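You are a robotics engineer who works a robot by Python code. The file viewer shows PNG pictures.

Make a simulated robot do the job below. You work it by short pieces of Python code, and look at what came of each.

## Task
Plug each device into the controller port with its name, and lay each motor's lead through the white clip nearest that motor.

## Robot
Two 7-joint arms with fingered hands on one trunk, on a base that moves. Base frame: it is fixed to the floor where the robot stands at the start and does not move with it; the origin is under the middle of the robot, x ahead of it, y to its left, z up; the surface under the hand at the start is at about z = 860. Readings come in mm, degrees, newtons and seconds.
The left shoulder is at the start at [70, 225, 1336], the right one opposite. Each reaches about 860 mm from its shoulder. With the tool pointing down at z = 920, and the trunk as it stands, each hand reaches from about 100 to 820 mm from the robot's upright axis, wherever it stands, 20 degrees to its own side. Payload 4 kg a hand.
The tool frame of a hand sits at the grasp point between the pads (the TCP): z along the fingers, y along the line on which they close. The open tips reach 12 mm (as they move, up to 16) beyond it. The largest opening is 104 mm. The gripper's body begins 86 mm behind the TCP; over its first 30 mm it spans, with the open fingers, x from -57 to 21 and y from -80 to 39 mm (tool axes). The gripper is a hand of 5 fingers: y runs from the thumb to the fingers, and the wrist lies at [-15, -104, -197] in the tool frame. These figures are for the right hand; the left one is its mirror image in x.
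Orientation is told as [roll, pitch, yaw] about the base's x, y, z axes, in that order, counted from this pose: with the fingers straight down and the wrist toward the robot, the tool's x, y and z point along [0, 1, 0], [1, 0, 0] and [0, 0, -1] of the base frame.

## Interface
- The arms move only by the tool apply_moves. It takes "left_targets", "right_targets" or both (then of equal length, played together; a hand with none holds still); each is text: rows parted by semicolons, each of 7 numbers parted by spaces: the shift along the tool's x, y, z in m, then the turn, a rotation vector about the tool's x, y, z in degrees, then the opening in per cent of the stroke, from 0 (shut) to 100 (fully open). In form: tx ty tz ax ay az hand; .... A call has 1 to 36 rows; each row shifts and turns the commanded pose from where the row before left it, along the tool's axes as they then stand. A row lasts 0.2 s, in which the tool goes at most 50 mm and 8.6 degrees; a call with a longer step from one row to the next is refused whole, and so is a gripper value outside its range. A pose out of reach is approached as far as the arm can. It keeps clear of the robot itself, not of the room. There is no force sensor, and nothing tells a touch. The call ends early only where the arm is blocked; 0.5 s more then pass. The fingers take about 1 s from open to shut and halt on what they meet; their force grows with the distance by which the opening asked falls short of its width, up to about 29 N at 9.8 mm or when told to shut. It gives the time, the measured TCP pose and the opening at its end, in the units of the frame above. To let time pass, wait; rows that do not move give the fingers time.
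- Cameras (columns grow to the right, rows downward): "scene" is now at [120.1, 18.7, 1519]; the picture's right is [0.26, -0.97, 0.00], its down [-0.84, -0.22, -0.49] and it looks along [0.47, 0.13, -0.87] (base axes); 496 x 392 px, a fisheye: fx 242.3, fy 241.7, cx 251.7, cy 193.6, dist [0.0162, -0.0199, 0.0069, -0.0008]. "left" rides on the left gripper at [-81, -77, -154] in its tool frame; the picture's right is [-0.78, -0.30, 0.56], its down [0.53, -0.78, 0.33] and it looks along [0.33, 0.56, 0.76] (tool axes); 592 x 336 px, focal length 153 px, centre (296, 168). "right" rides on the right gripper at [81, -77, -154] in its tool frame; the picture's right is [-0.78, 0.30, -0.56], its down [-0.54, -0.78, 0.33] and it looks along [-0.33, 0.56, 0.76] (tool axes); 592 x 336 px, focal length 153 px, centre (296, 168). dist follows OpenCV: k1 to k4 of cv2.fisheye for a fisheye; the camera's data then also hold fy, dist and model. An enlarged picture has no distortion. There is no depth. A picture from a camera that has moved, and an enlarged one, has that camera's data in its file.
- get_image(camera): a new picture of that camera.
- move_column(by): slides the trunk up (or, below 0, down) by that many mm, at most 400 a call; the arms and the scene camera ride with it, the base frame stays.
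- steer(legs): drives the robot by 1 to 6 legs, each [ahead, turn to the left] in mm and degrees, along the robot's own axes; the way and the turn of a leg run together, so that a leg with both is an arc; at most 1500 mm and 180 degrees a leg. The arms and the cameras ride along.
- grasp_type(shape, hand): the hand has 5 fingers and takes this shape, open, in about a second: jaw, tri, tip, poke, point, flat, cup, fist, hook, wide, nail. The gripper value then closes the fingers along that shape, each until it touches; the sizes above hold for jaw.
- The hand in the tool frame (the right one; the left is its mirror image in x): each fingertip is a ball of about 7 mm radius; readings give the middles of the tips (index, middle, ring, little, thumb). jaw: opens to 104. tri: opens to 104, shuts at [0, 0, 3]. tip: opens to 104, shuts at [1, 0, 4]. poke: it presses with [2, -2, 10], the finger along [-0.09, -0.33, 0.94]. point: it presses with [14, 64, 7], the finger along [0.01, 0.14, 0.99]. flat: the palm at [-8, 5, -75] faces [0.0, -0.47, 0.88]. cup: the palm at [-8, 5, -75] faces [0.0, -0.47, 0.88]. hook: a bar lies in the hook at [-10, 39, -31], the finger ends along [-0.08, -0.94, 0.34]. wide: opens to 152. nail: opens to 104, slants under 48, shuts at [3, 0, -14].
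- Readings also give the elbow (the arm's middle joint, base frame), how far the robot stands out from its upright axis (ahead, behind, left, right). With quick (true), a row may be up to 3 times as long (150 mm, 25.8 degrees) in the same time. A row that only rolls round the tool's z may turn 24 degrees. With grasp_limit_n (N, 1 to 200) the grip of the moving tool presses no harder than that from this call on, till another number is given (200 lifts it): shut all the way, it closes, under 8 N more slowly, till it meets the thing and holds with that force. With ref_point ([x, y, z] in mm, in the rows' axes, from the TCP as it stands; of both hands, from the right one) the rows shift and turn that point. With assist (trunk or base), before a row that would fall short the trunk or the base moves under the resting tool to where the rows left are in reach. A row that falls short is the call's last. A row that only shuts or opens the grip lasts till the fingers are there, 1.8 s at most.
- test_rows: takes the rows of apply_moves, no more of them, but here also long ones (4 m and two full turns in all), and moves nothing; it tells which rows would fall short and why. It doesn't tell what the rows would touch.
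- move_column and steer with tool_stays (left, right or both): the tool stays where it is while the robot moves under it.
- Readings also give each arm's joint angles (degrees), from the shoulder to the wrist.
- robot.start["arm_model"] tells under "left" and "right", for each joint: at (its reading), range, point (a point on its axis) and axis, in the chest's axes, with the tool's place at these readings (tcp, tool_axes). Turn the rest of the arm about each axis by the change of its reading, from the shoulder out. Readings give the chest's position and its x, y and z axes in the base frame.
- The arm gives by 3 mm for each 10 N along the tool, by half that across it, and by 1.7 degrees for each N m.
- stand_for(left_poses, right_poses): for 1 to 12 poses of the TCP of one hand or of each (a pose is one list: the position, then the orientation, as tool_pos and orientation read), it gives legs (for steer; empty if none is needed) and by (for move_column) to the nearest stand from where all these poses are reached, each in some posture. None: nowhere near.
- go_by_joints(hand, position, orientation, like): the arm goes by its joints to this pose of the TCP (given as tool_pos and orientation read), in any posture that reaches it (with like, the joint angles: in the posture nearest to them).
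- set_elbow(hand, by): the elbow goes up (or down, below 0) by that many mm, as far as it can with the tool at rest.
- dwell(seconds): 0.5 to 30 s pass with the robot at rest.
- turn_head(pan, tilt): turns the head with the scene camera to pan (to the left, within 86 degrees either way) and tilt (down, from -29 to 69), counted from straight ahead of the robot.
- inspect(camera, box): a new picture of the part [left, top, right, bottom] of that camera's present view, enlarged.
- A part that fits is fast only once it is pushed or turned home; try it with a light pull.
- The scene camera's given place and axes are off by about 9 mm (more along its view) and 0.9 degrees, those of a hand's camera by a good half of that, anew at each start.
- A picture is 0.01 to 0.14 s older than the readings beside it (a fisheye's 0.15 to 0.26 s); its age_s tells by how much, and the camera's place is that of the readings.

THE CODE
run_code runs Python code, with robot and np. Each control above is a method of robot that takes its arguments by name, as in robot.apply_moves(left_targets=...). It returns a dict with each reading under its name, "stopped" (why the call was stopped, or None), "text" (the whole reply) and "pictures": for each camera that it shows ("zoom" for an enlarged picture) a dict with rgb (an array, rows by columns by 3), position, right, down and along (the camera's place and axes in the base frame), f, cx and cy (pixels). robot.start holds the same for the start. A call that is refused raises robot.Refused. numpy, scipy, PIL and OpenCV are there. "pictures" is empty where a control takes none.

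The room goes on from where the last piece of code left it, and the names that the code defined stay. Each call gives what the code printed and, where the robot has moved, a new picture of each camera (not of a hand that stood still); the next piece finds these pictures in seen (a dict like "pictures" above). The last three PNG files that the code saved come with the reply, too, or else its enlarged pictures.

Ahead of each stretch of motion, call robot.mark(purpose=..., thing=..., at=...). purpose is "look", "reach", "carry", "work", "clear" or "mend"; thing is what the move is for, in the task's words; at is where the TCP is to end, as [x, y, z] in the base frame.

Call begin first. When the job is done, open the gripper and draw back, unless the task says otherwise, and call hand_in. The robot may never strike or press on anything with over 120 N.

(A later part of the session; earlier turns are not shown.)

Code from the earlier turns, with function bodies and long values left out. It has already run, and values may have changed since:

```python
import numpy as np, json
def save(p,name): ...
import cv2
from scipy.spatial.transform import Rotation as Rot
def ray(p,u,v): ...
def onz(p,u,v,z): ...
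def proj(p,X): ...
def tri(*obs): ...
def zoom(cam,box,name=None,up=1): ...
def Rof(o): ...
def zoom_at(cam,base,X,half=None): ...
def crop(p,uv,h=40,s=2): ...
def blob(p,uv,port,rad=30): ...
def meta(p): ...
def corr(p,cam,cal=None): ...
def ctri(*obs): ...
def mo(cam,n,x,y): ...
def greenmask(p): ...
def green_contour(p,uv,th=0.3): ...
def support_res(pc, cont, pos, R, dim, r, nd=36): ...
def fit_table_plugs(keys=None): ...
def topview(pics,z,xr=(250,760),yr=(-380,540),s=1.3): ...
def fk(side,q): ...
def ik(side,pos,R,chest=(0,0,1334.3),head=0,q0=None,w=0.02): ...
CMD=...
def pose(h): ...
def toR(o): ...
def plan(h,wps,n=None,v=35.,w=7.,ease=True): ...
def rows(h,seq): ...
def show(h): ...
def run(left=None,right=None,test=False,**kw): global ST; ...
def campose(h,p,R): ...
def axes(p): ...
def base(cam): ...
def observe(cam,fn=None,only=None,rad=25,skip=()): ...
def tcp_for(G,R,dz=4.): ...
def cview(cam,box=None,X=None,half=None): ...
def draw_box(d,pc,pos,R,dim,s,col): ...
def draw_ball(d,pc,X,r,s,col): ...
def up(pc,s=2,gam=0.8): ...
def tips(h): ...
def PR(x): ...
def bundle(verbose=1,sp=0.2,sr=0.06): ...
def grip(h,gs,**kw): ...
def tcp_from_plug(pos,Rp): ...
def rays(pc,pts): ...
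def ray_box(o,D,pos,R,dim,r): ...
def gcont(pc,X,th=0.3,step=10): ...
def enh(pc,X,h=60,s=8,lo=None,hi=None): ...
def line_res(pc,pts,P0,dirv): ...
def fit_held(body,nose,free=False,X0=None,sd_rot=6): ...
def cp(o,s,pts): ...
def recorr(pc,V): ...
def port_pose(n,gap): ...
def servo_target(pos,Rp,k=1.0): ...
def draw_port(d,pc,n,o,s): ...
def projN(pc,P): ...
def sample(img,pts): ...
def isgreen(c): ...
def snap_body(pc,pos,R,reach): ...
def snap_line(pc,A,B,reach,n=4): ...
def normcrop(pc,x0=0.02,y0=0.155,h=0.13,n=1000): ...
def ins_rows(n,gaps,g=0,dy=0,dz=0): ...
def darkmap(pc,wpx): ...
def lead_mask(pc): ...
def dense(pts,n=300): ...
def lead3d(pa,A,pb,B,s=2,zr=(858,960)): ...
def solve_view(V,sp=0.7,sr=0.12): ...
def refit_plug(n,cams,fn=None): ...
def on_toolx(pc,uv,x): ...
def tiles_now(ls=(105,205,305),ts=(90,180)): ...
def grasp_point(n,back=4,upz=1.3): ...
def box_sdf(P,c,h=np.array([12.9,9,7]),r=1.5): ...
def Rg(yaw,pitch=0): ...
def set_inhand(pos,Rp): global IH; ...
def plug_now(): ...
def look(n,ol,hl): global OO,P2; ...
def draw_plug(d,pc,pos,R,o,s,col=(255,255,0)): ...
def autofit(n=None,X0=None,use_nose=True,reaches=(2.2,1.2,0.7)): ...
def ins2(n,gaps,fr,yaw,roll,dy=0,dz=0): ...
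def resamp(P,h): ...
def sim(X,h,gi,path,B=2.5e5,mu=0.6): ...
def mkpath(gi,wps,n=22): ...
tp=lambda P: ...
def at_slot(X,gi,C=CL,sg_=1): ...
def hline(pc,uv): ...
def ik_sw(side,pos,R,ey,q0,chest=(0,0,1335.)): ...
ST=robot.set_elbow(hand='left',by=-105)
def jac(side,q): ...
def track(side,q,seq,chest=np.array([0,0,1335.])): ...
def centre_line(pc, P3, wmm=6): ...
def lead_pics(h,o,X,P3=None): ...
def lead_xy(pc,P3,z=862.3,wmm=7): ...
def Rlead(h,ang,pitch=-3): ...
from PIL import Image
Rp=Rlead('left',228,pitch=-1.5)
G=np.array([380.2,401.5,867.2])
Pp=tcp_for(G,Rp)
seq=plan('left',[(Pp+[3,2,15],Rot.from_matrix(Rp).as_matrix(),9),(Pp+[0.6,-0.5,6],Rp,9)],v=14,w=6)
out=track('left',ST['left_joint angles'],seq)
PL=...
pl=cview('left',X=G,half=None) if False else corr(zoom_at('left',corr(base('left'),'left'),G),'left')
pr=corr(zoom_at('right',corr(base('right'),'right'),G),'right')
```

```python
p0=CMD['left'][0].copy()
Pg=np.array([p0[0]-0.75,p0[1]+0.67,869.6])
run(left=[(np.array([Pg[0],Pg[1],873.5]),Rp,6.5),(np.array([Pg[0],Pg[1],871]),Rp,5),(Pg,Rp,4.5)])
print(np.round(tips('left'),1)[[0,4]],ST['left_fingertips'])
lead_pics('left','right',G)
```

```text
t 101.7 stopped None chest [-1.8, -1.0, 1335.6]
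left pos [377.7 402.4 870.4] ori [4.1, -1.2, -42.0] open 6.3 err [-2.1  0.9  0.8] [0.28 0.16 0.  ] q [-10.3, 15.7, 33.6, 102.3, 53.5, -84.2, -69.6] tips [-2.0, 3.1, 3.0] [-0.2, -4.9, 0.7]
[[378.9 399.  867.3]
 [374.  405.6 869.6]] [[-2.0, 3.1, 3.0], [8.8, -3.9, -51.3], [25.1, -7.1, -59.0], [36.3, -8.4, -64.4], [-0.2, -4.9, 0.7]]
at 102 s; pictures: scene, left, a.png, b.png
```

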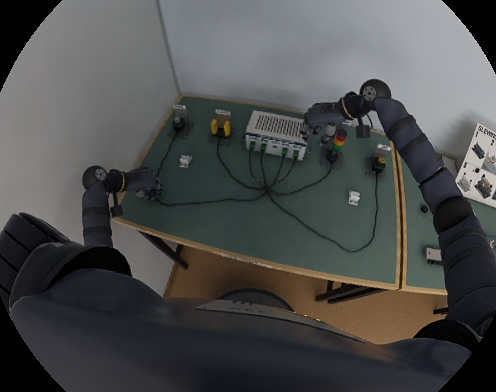

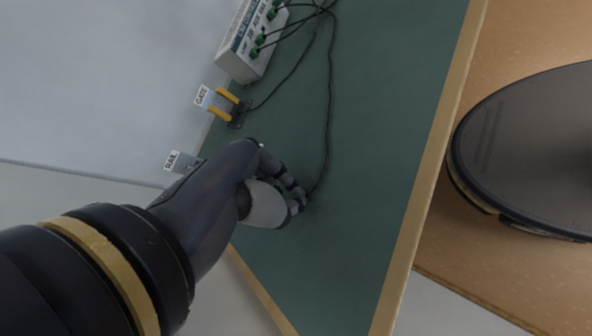

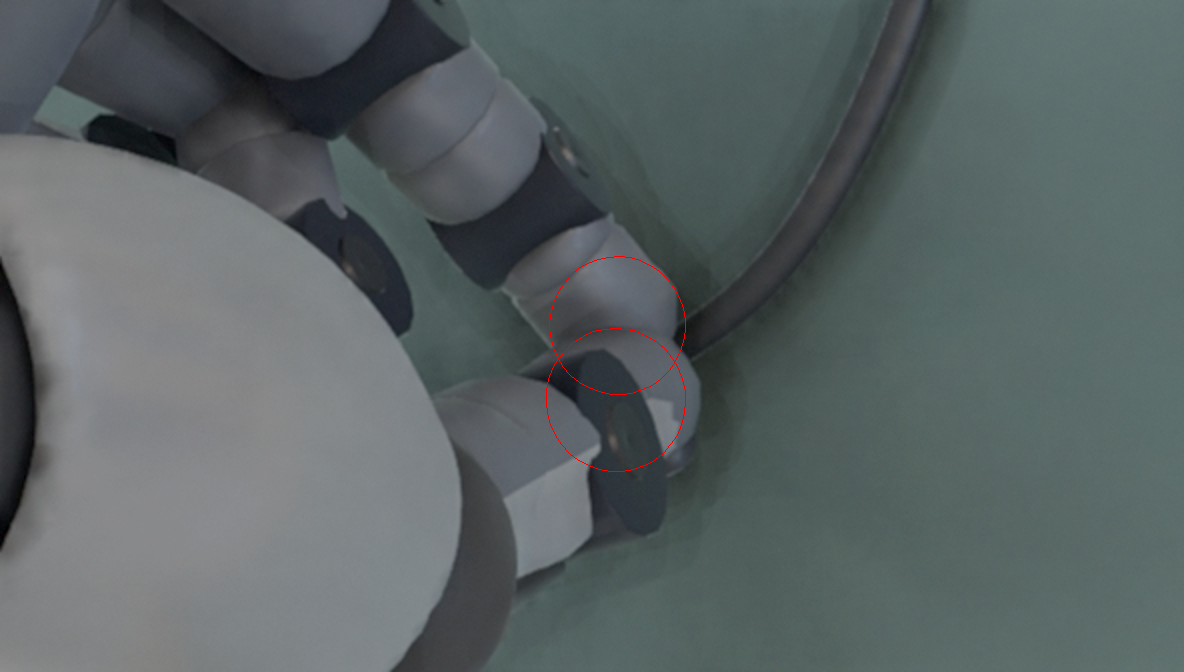

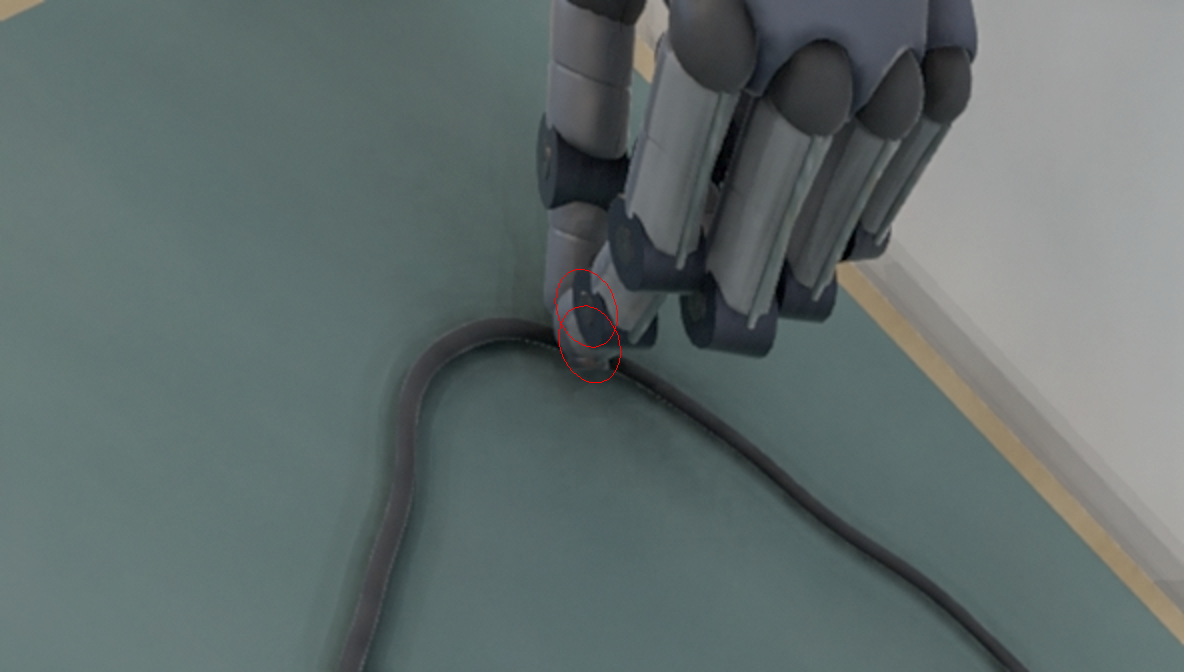

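```python
print(ST['text'])
X=np.array([377,402,865.])
for cam,fn in (('left','a.png'),('right','b.png')):
    bb=corr(base(cam),cam);u=proj(bb,X);hw=22 if cam=='left' else 18
    box=[int(u[0]-hw*1.76),int(u[1]-hw),int(u[0]+hw*1.76),int(u[1]+hw)]
    box=[max(box[0],0),max(box[1],0),box[2],box[3]]
    pc=corr(zoom(cam,box),cam);im,d=up(pc,2,0.5)
    d.line([tuple(a) for a in projN(pc,PL)*2],fill=(255,255,0))
    im.save(fn)
```

```text
time: 101.7
left_tool_pos: [377.7, 402.4, 870.4]
left_orientation: [4.1, -1.2, -42.0]
left_opening: 6.3
left_shape: tip
left_fingertips: [[-2.0, 3.1, 3.0], [8.8, -3.9, -51.3], [25.1, -7.1, -59.0], [36.3, -8.4, -64.4], [-0.2, -4.9, 0.7]]
left_joint angles: [-10.3, 15.7, 33.6, 102.3, 53.5, -84.2, -69.6]
left_elbow: [30.6, 323.3, 1021.2]
right_tool_pos: [583.0, -35.7, 1023.3]
right_orientation: [-3.3, 0.3, 86.4]
right_opening: 18.5
right_shape: tip
right_fingertips: [[0.6, 17.0, 3.9], [-8.2, -4.1, -46.5], [-24.8, -6.8, -56.1], [-36.1, -8.4, -61.7], [-0.4, -17.6, 2.5]]
right_joint angles: [57.4, 21.4, -55.5, 75.4, 79.2, -72.3, -47.8]
right_elbow: [339.7, -326.7, 1177.5]
left joints allow a turn about the tool's z of: [160.0, -50.0]
trunk travel left (down, up): [-831.0, 109.0]
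robot x, y, heading: [1.3, -2.6, -0.1]
stands out: [642.0, 270.0, 537.0, 411.0]
chest position: [-1.8, -1.0, 1335.6]
chest axes: [[1.0, -0.0008, 0.0009], [0.0008, 1.0, 0.0001], [-0.0009, -0.0001, 1.0]]
head pan, tilt: [14.8, 60.6]
at 102 s; pictures: a.png, b.png
```

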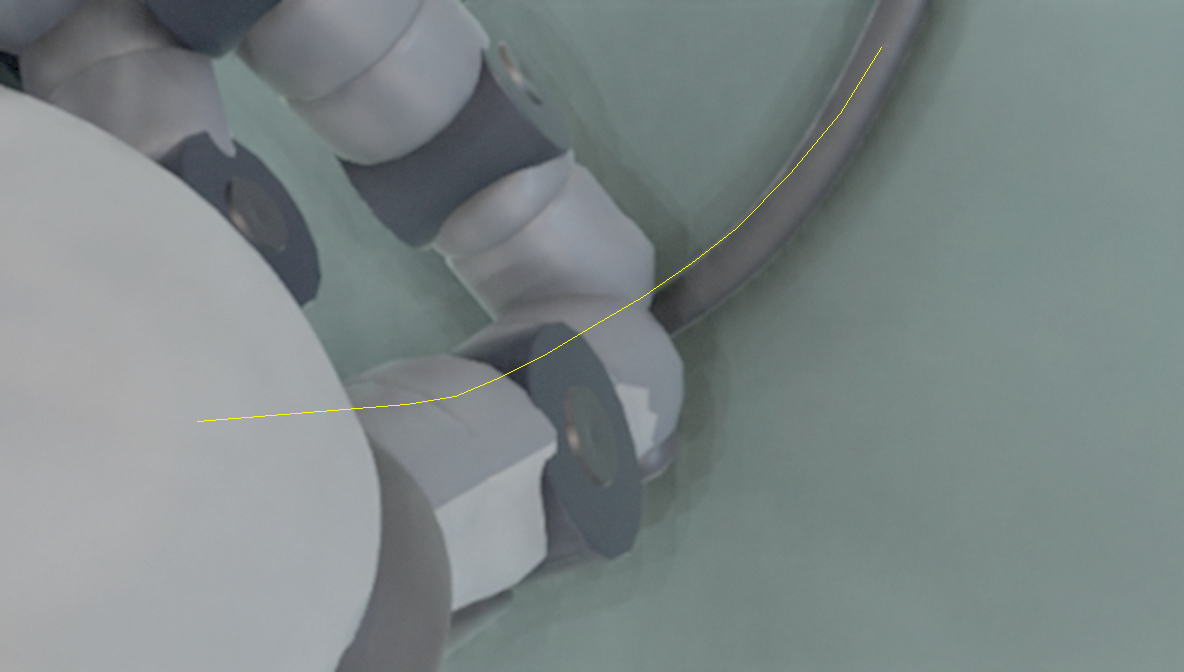

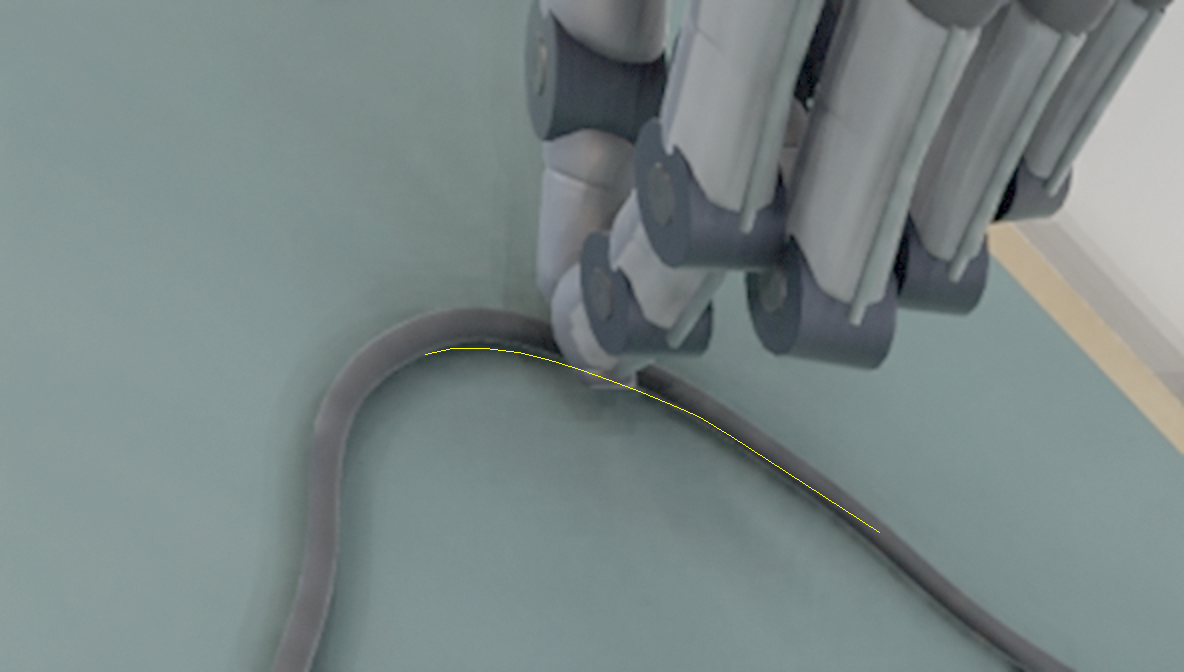

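```python
robot.mark(purpose='carry',thing='RAIL motor lead',at=[float(Pg[0]),float(Pg[1]),879.])
run(left=[(Pg+[0,0,dz],Rp,4.5) for dz in (1,2.5,4.5,7,9)])
print(np.round(tips('left'),1)[[0,4]],ST['left_fingertips'])
def close_pics(X,P=None,hl=22,hr=18,cams=('left','right')):
    res={}
    for cam,fn,hw in zip(cams,('a.png','b.png'),(hl,hr)):
        bb=corr(base(cam),cam);u=proj(bb,X)
        x0=int(np.clip(u[0]-hw*1.76,0,592-hw*3.52-1));y0=int(np.clip(u[1]-hw,0,336-2*hw-1))
        pc=corr(zoom(cam,[x0,y0,x0+int(hw*3.52),y0+2*hw]),cam);im,d=up(pc,2,0.55)
        if P is not None: d.line([tuple(a) for a in projN(pc,P)*2],fill=(255,255,0))
        im.save(fn);res[cam]=pc
    return res
V=close_pics(X,PL)
```

```text
t 103.2 stopped None chest [0.8, -0.1, 1334.8]
left pos [380.5 400.4 877. ] ori [4.0, -1.2, -42.0] open 4.2 err [ 0.7 -1.1 -1.6] [ 0.2   0.22 -0.  ] q [-10.2, 15.9, 33.5, 103.3, 53.6, -84.9, -68.7] tips [-0.4, 8.6, 5.3] [-0.6, -10.7, 2.4]
[[387.  394.6 871.9]
 [372.3 407.2 874.3]] [[-0.4, 8.6, 5.3], [9.3, -4.9, -48.0], [24.6, -6.0, -56.4], [37.6, -7.8, -61.7], [-0.6, -10.7, 2.4]]
at 103 s; pictures: scene, left, a.png, b.png
```

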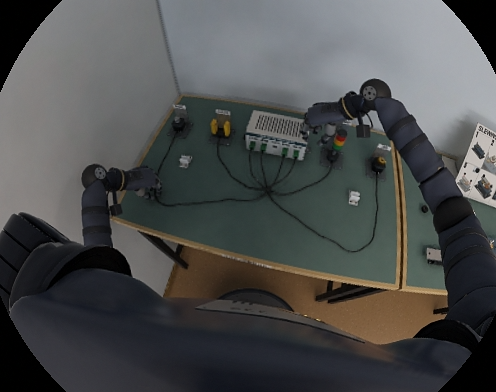

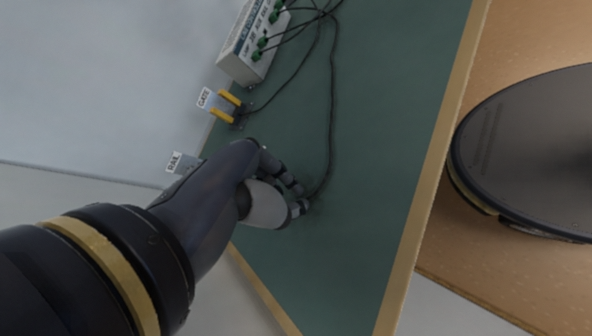

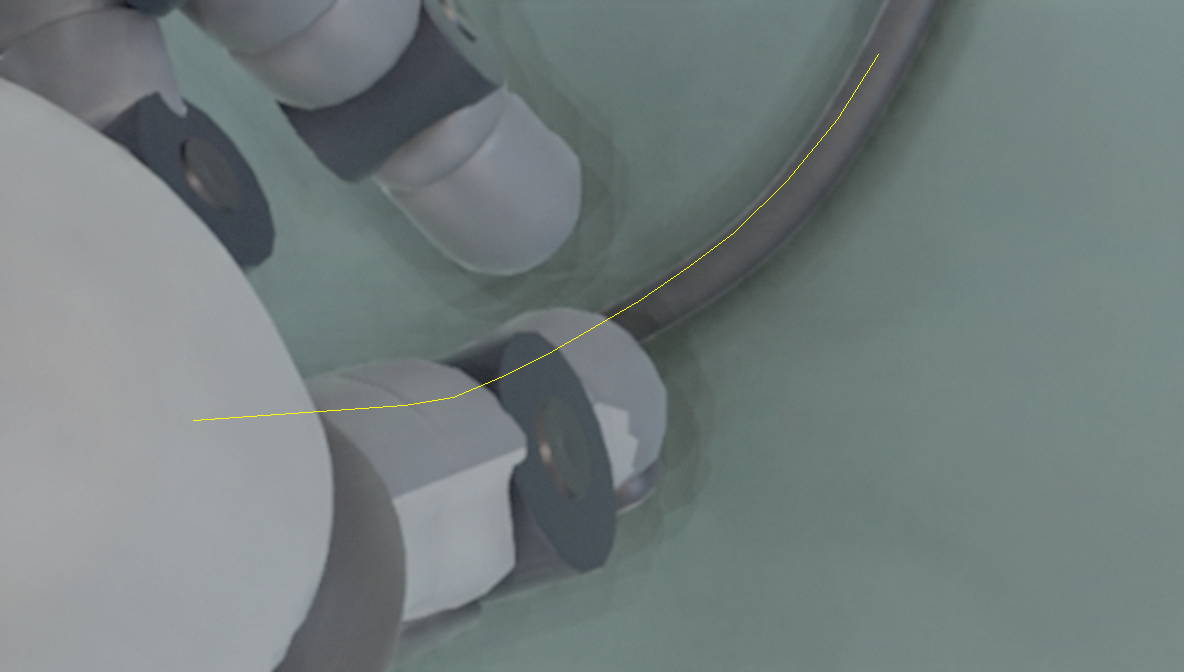

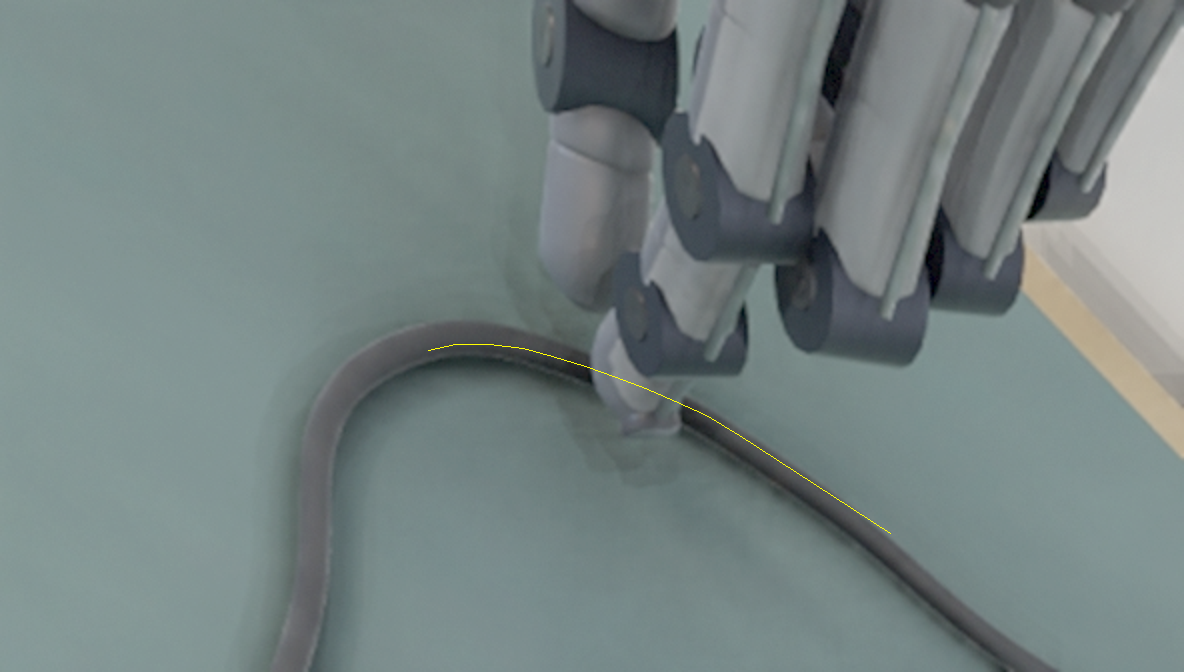

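```python
ref_left=zoom('left',[270,175,340,215])
LT=7
Rp=Rlead('left',228,pitch=-4.5)
Pg=np.array([Pg[0]-1.1,Pg[1]+1.0,873.0])
seq=[(Pg+[0.5,-0.5,3.5],Rot.from_matrix([CMD['left'][1],Rp]).mean().as_matrix(),4.5),(Pg+[0,0,1.2],Rp,4.5),(Pg,Rp,4.5)]
out=track('left',ST['left_joint angles'],seq);print([np.round(w) for q,e,w in out])
robot.mark(purpose='mend',thing='RAIL motor lead',at=[float(x) for x in Pg])
run(left=seq,grasp_limit_n=1.5)
print(ST['stands out'],np.round(tips('left'),1)[[0,4]],ST['left_fingertips'])
V=close_pics(X,PL)
now_left=zoom('left',[270,175,340,215])
def cmp(a,b,fn='c.png'):
    A=cv2.cvtColor(a['rgb'],cv2.COLOR_RGB2GRAY).astype(float);B=cv2.cvtColor(b['rgb'],cv2.COLOR_RGB2GRAY).astype(float)
    f=lambda x:np.clip((x/np.percentile(x,99))**0.7*255,0,255)
    Image.fromarray(np.dstack([f(A),f(B),f(B)]).astype(np.uint8)).resize((A.shape[1]*2,A.shape[0]*2),Image.LANCZOS).save(fn)
cmp(ref_left,now_left)
```

```text
[array([ 291.,  476., 1068.]), array([ 284.,  476., 1063.]), array([ 284.,  476., 1062.])]
t 104.0 stopped None chest [-0.9, 0.0, 1334.9]
left pos [376.  402.1 873.4] ori [6.9, -4.5, -42.0] open 4.1 err [-2.7 -0.4  0.4] [-0.07  0.07 -0.01] q [-12.3, 14.2, 35.6, 103.5, 56.4, -81.3, -73.4] tips [-0.4, 8.6, 5.3] [0.0, -9.7, 3.4]
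[643.0, 270.0, 538.0, 412.0] [[382.8 396.3 868.8]
 [369.3 408.7 869.3]] [[-0.4, 8.6, 5.3], [9.1, -4.1, -47.1], [24.4, -6.6, -54.8], [37.6, -7.8, -61.7], [0.0, -9.7, 3.4]]
at 104 s; pictures: scene, left, a.png, b.png, c.png
```

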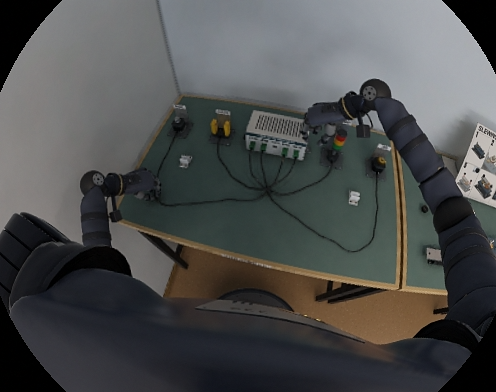

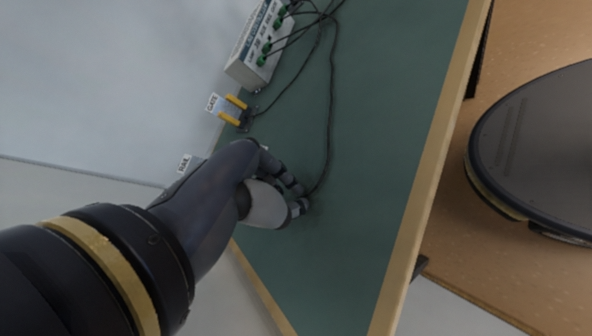

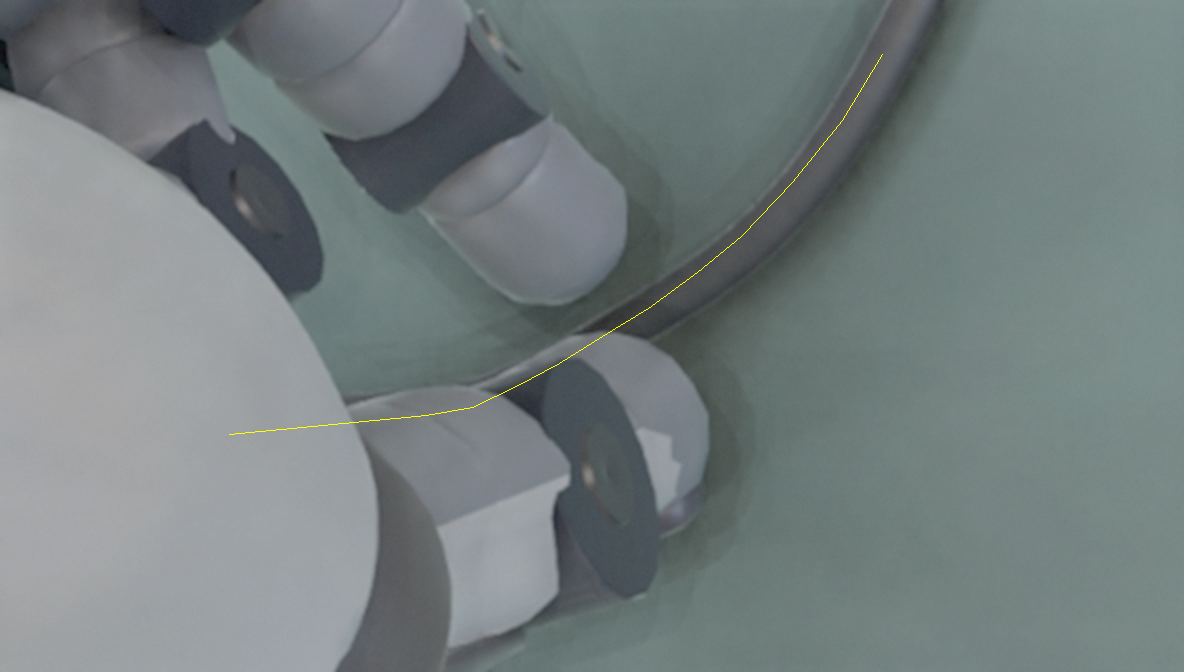

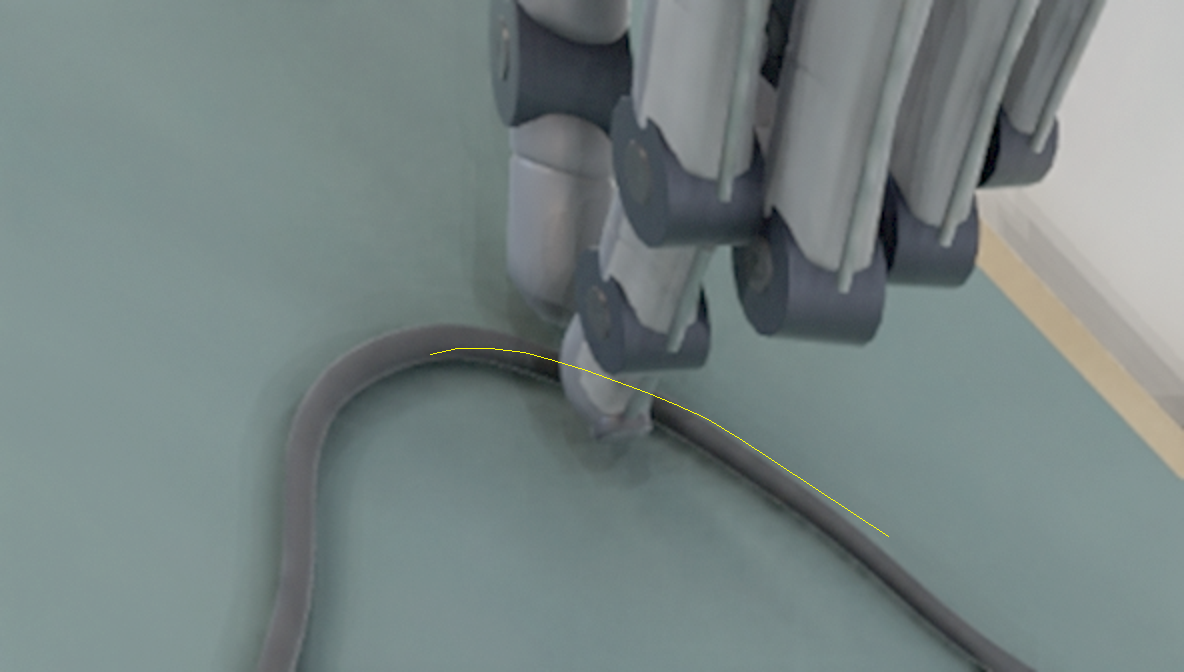

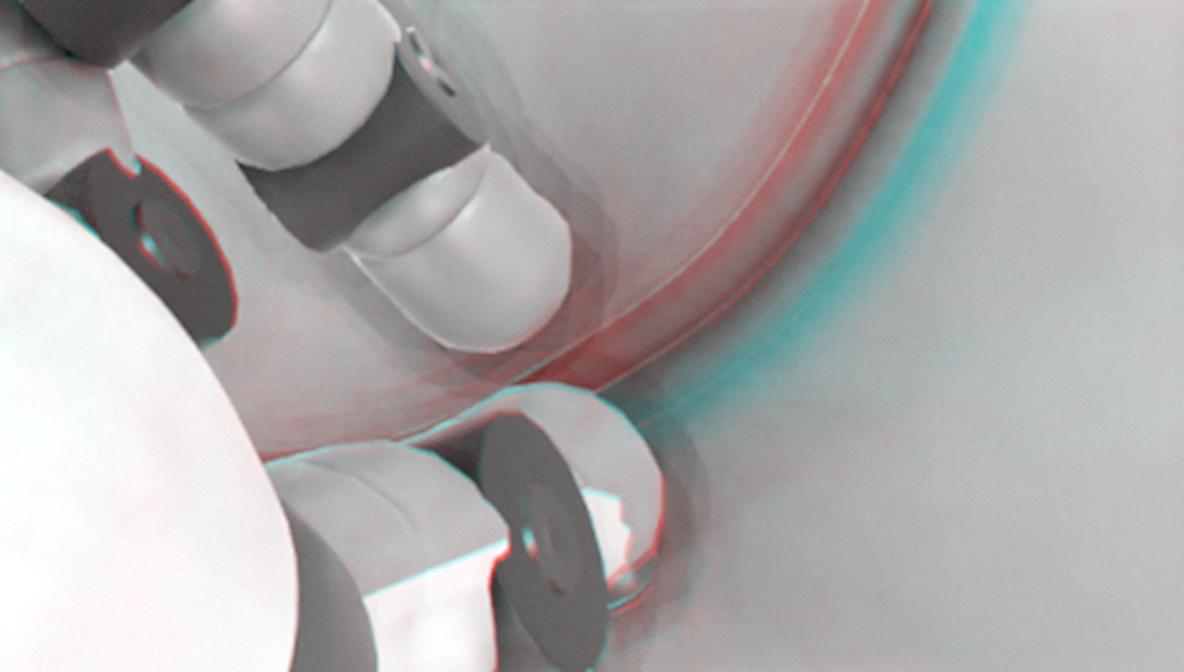

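```python
def lead_in_tool(h,pc,P3,z=862.3,wmm=5):
    Q,hd=lead_xy(pc,P3,z=z,wmm=wmm);p,R=pose(h);return (Q-p)@R,Q
PLd=dense(PL[5:]) if False else np.array([PL[6]+(PL[9]-PL[6])*t for t in np.linspace(0.0,1.0,6)])
for cam in ('left','right'):
    T,Q=lead_in_tool('left',V[cam],PL[[1,2,6,7,8,9,10]]);print(cam);print(np.round(np.c_[T,Q[:,:2]],1))
for cam,fn in (('left','a.png'),('right','b.png')):
    pc=V[cam];im,d=up(pc,2,0.5)
    t=tips('left')
    draw_ball(d,pc,t[0],7,2,(255,0,0));draw_ball(d,pc,t[4],8.5,2,(255,0,0))
    p,R=pose('left');m=(t[0]+t[4])/2;m[2]=862.3;xd=R[:,0]*[1,1,0]
    d.line([tuple(proj(pc,m+xd*s)*2) for s in (-15,15)],fill=(0,255,255))
    im.save(fn)
```

```text
left
[[ 21.2   5.   14.2 395.7 415.1]
 [ 15.8   2.8  13.3 390.3 412.4]
 [ -4.1   2.4  10.9 376.6 397.8]
 [ -9.8   2.2  10.2 372.6 393.7]
 [-14.9   2.4   9.6 369.3 389.8]
 [-21.1   3.8   9.  366.2 384.2]
 [-27.    6.3   8.4 364.  378.1]]
right
[[ 18.2   9.3  14.2 396.8 410. ]
 [ 13.4   7.4  13.4 392.2 407.6]
 [ -3.9   2.1  10.9 376.5 398.2]
 [ -9.8   2.9  10.3 373.1 393.2]
 [-14.4   2.6   9.7 369.8 390. ]
 [-20.2   3.4   9.  366.5 385.2]
 [-26.1   5.    8.4 363.7 379.7]]
at 104 s; pictures: a.png, b.png
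```

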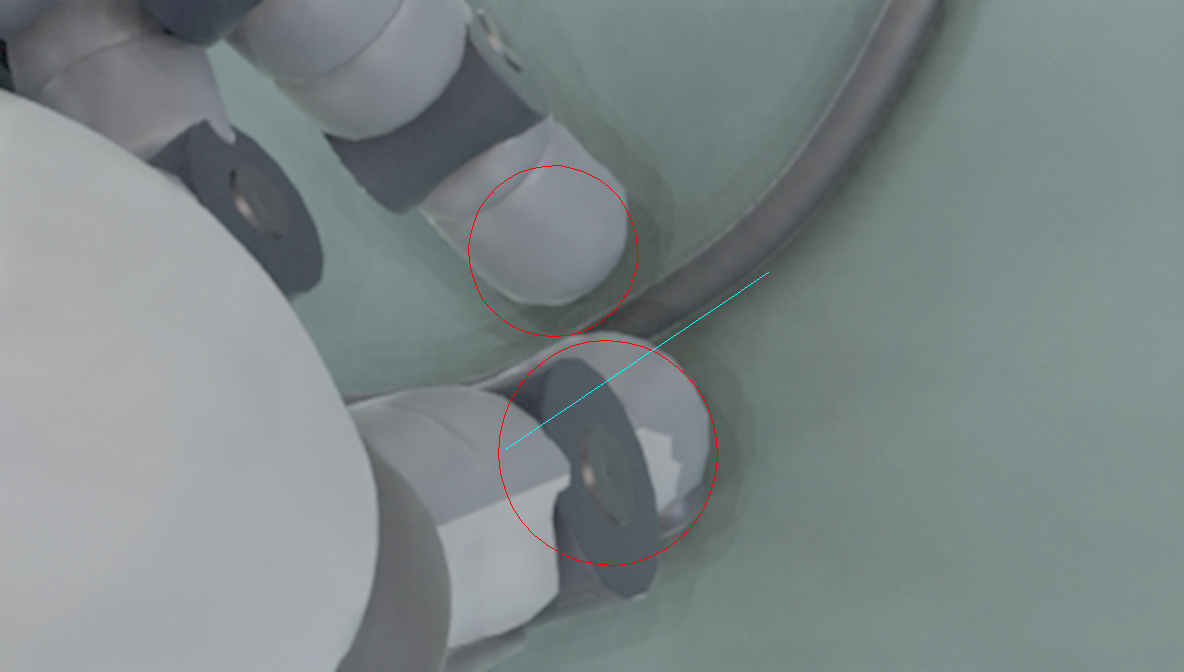

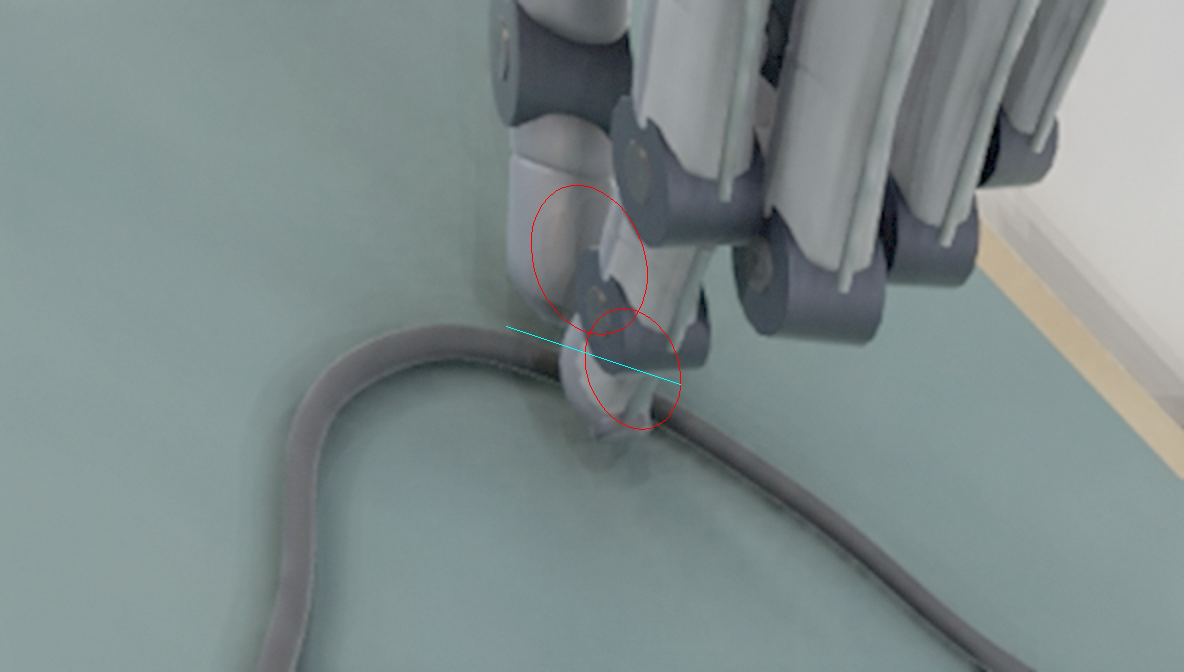

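```python
LT=4
Rp=Rlead('left',228,pitch=-2)
Pg=np.array([Pg[0]+0.6,Pg[1]-0.5,872.2])
seq=[(Pg+[-0.2,0.2,0.5],Rot.from_matrix([CMD['left'][1],Rp]).mean().as_matrix(),4.5),(Pg,Rp,4.5)]
run(left=seq)
print(ST['stands out'],np.round(tips('left'),1)[[0,4]],ST['left_fingertips'])
V=close_pics(X,PL)
now_left=zoom('left',[270,175,340,215]);cmp(ref_left,now_left)
```

```text
t 104.9 stopped None chest [-0.9, 0.0, 1334.8]
left pos [378.  402.6 872.9] ori [3.9, -1.9, -41.9] open 4.3 err [-1.3  0.6  0.7] [-0.01  0.14  0.1 ] q [-10.7, 15.9, 33.9, 102.4, 54.7, -84.0, -69.7] tips [-1.5, 8.6, 4.4] [0.0, -9.7, 3.4]
[643.0, 270.0, 539.0, 412.0] [[383.7 395.9 868.7]
 [371.  409.2 869.2]] [[-1.5, 8.6, 4.4], [9.1, -4.1, -47.1], [24.4, -6.6, -54.8], [37.6, -7.8, -61.7], [0.0, -9.7, 3.4]]
at 105 s; pictures: scene, left, a.png, b.png, c.png
```

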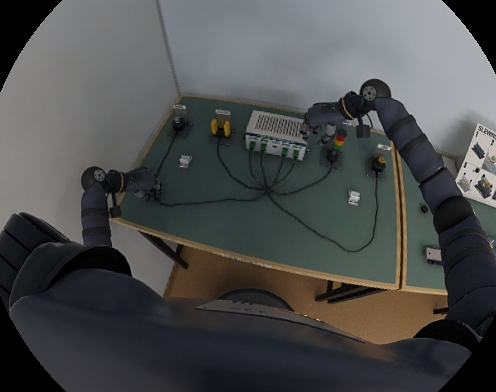

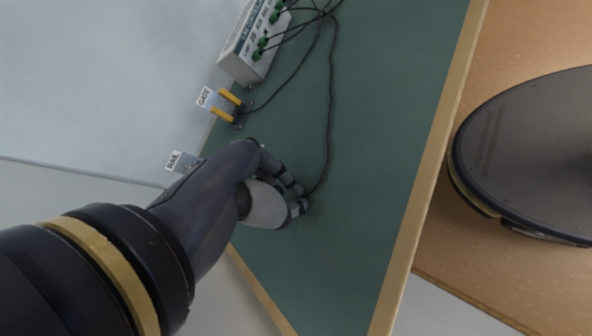

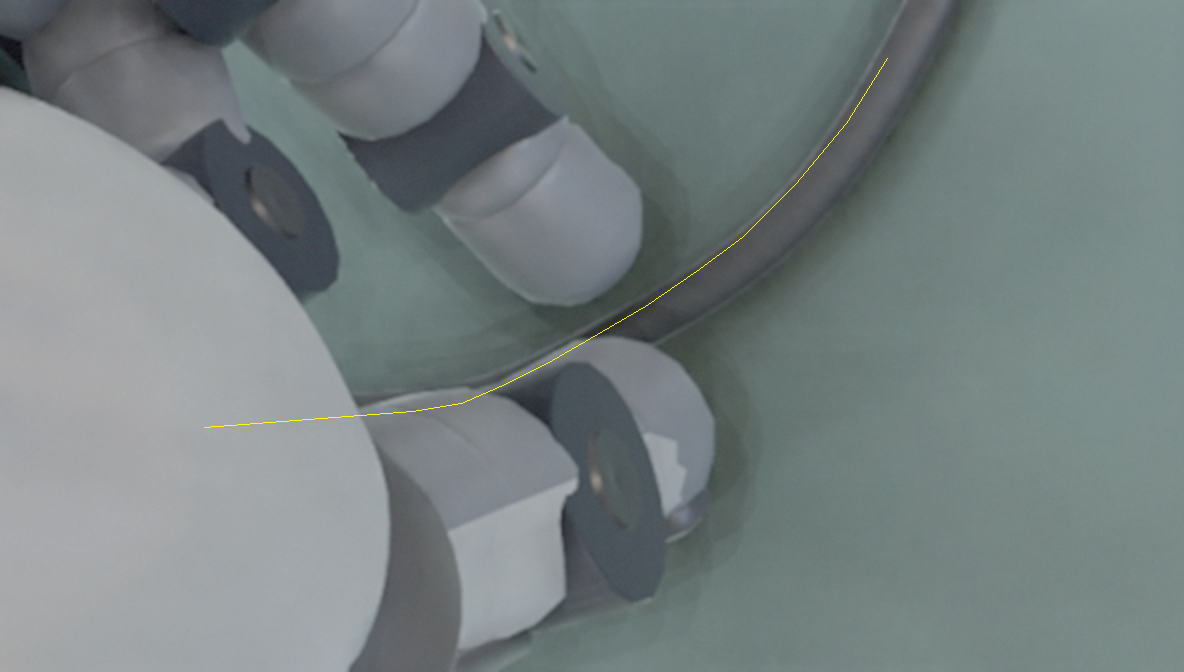

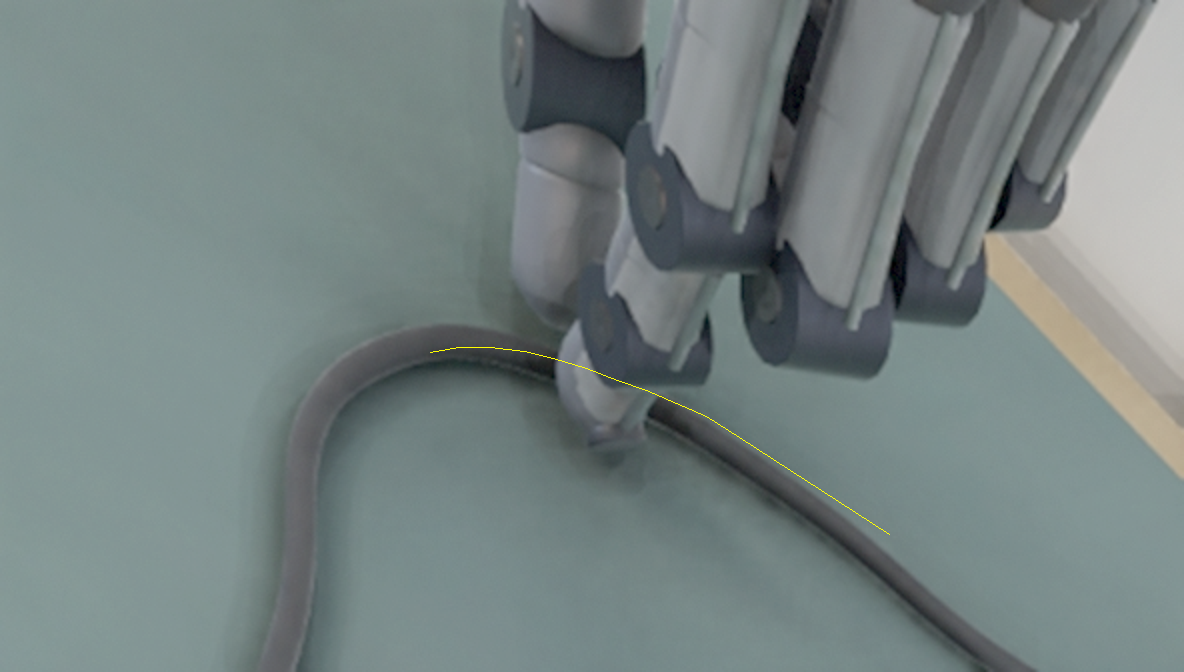

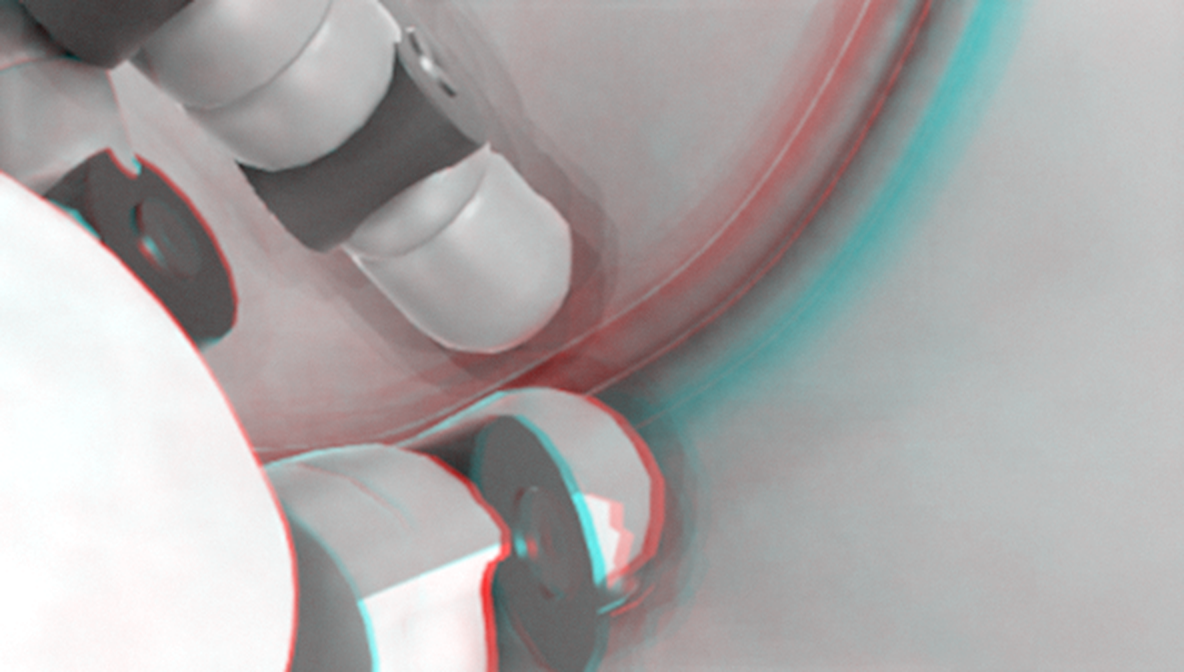

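```python
LT=2
Rp=Rlead('left',228,pitch=1.2)
Pg=np.array([Pg[0]+0.3,Pg[1]-0.3,871.6])
seq=[(Pg+[-0.1,0.1,0.3],Rot.from_matrix([CMD['left'][1],Rp]).mean().as_matrix(),4.5),(Pg,Rp,4.5),(Pg,Rp,0.4),(Pg,Rp,0.4)]
run(left=seq,grasp_limit_n=1.5)
print(ST['stands out'],np.round(tips('left'),1)[[0,4]],ST['left_fingertips'])
V=close_pics(X,PL)
now_left=zoom('left',[270,175,340,215]);cmp(ref_left,now_left)
```

```text
t 106.4 stopped None chest [-0.6, -0.3, 1334.8]
left pos [381.1 400.6 872.2] ori [2.0, 0.9, -41.8] open 0.1 err [ 1.5 -1.1  0.6] [-0.2  -0.22  0.2 ] q [-9.1, 17.2, 31.8, 101.9, 52.2, -86.0, -66.2] tips [-0.9, 6.6, 4.4] [0.0, -5.6, 3.5]
[643.0, 270.0, 534.0, 412.0] [[385.5 395.7 867.7]
 [377.  404.5 868.8]] [[-0.9, 6.6, 4.4], [8.7, -3.8, -49.7], [25.0, -7.7, -57.3], [35.7, -7.9, -64.0], [0.0, -5.6, 3.5]]
at 106 s; pictures: scene, left, a.png, b.png, c.png
```

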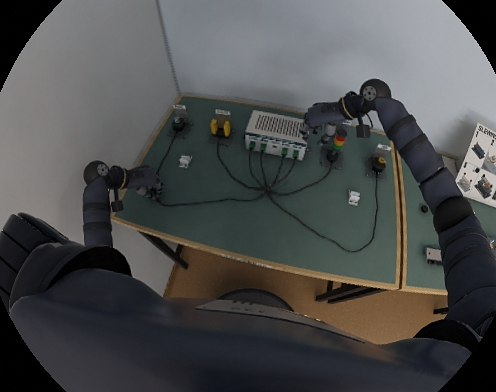

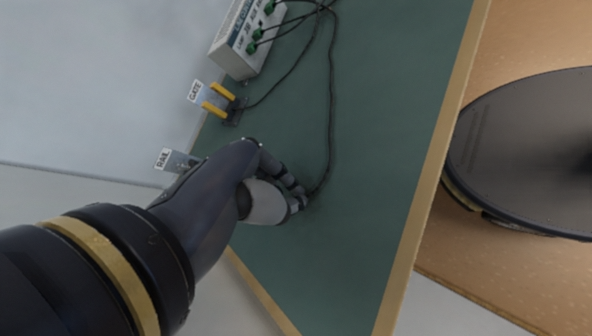

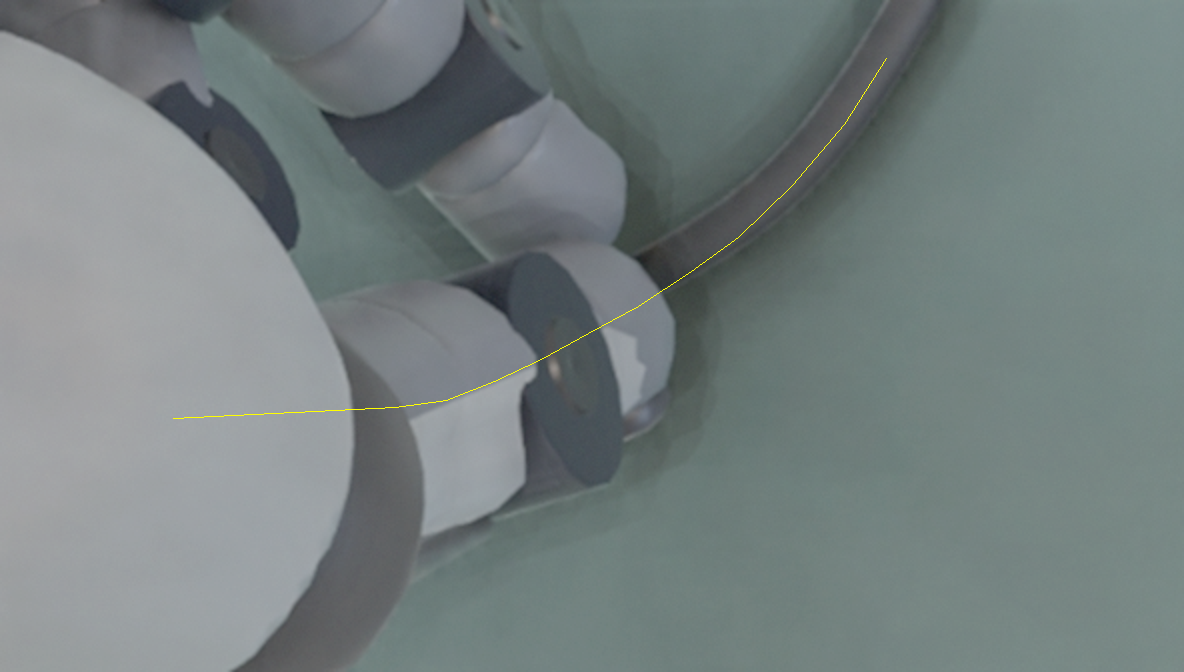

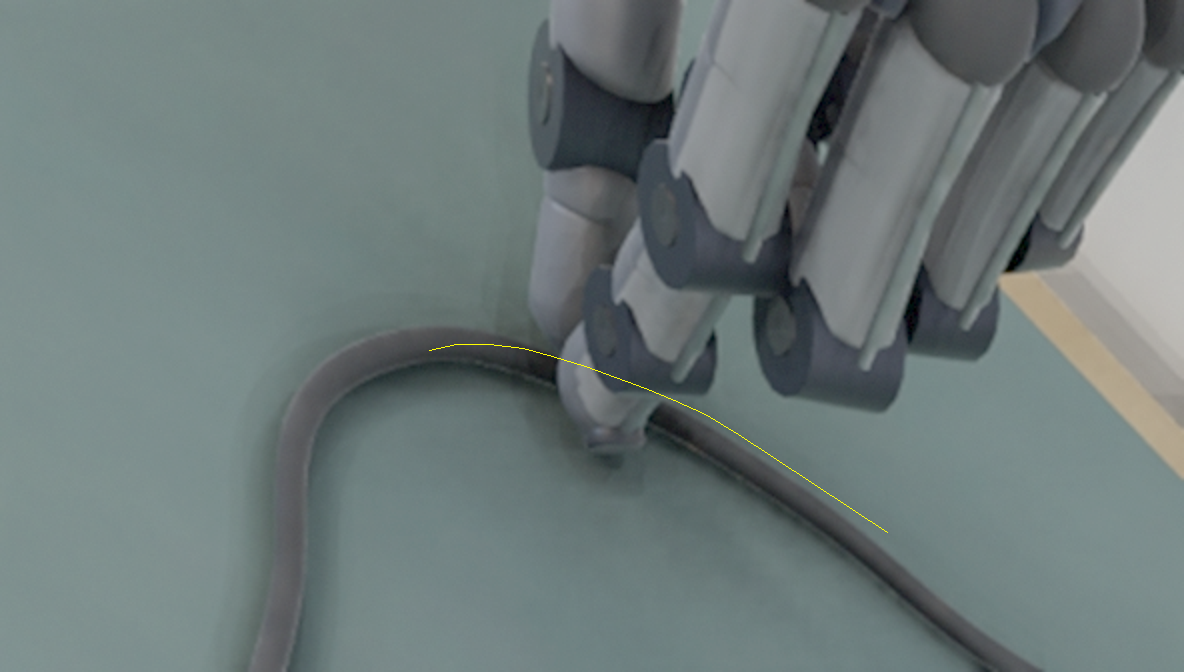

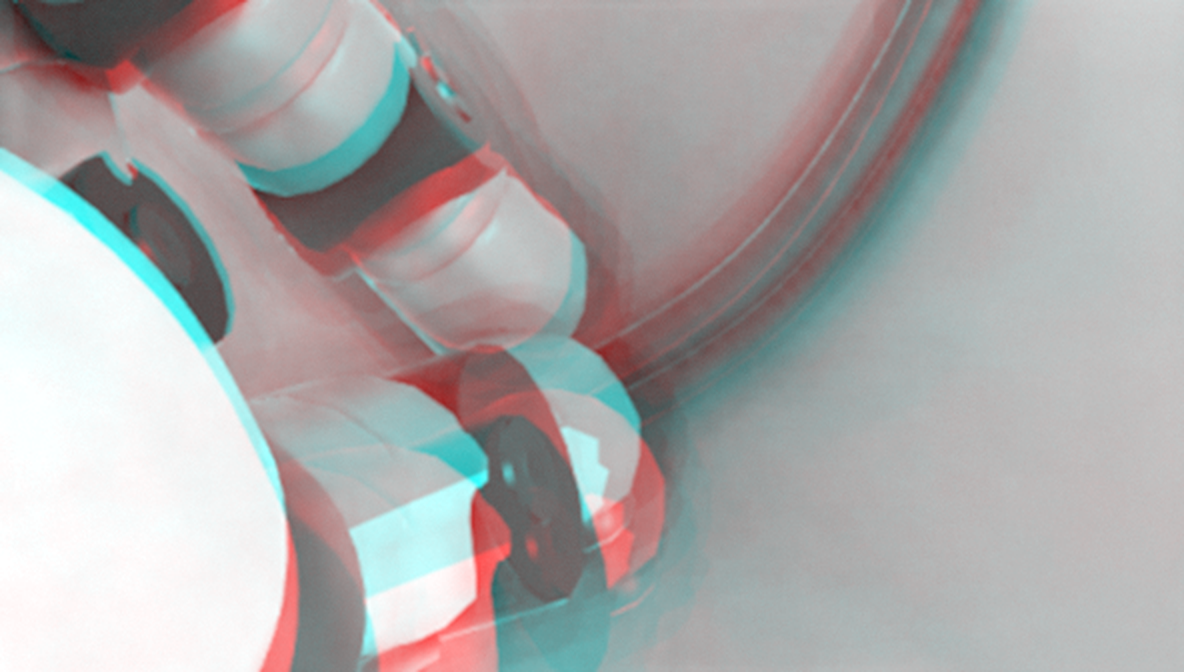

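```python
robot.mark(purpose='carry',thing='RAIL motor lead',at=[float(Pg[0]),float(Pg[1]),879.])
run(left=[(Pg+[0,0,dz],Rp,0.4) for dz in (0.8,2,4,7)])
print(np.round(tips('left'),1)[[0,4]],ST['left_fingertips'])
V=close_pics(X,PL)
now_left=zoom('left',[270,175,340,215]);cmp(ref_left,now_left)
```

```text
t 107.6 stopped None chest [0.5, 1.1, 1335.3]
left pos [378.5 401.4 875.4] ori [2.0, 1.4, -41.9] open 0.1 err [-1.1 -0.3 -3.2] [0.13 0.15 0.1 ] q [-9.2, 17.5, 31.9, 102.6, 52.1, -86.7, -65.6] tips [-0.9, 6.6, 4.4] [0.0, -5.6, 3.5]
[[382.8 396.5 870.8]
 [374.4 405.3 872. ]] [[-0.9, 6.6, 4.4], [8.7, -3.8, -49.7], [24.1, -7.1, -58.1], [35.7, -7.9, -64.0], [0.0, -5.6, 3.5]]
at 108 s; pictures: scene, left, a.png, b.png, c.png
```

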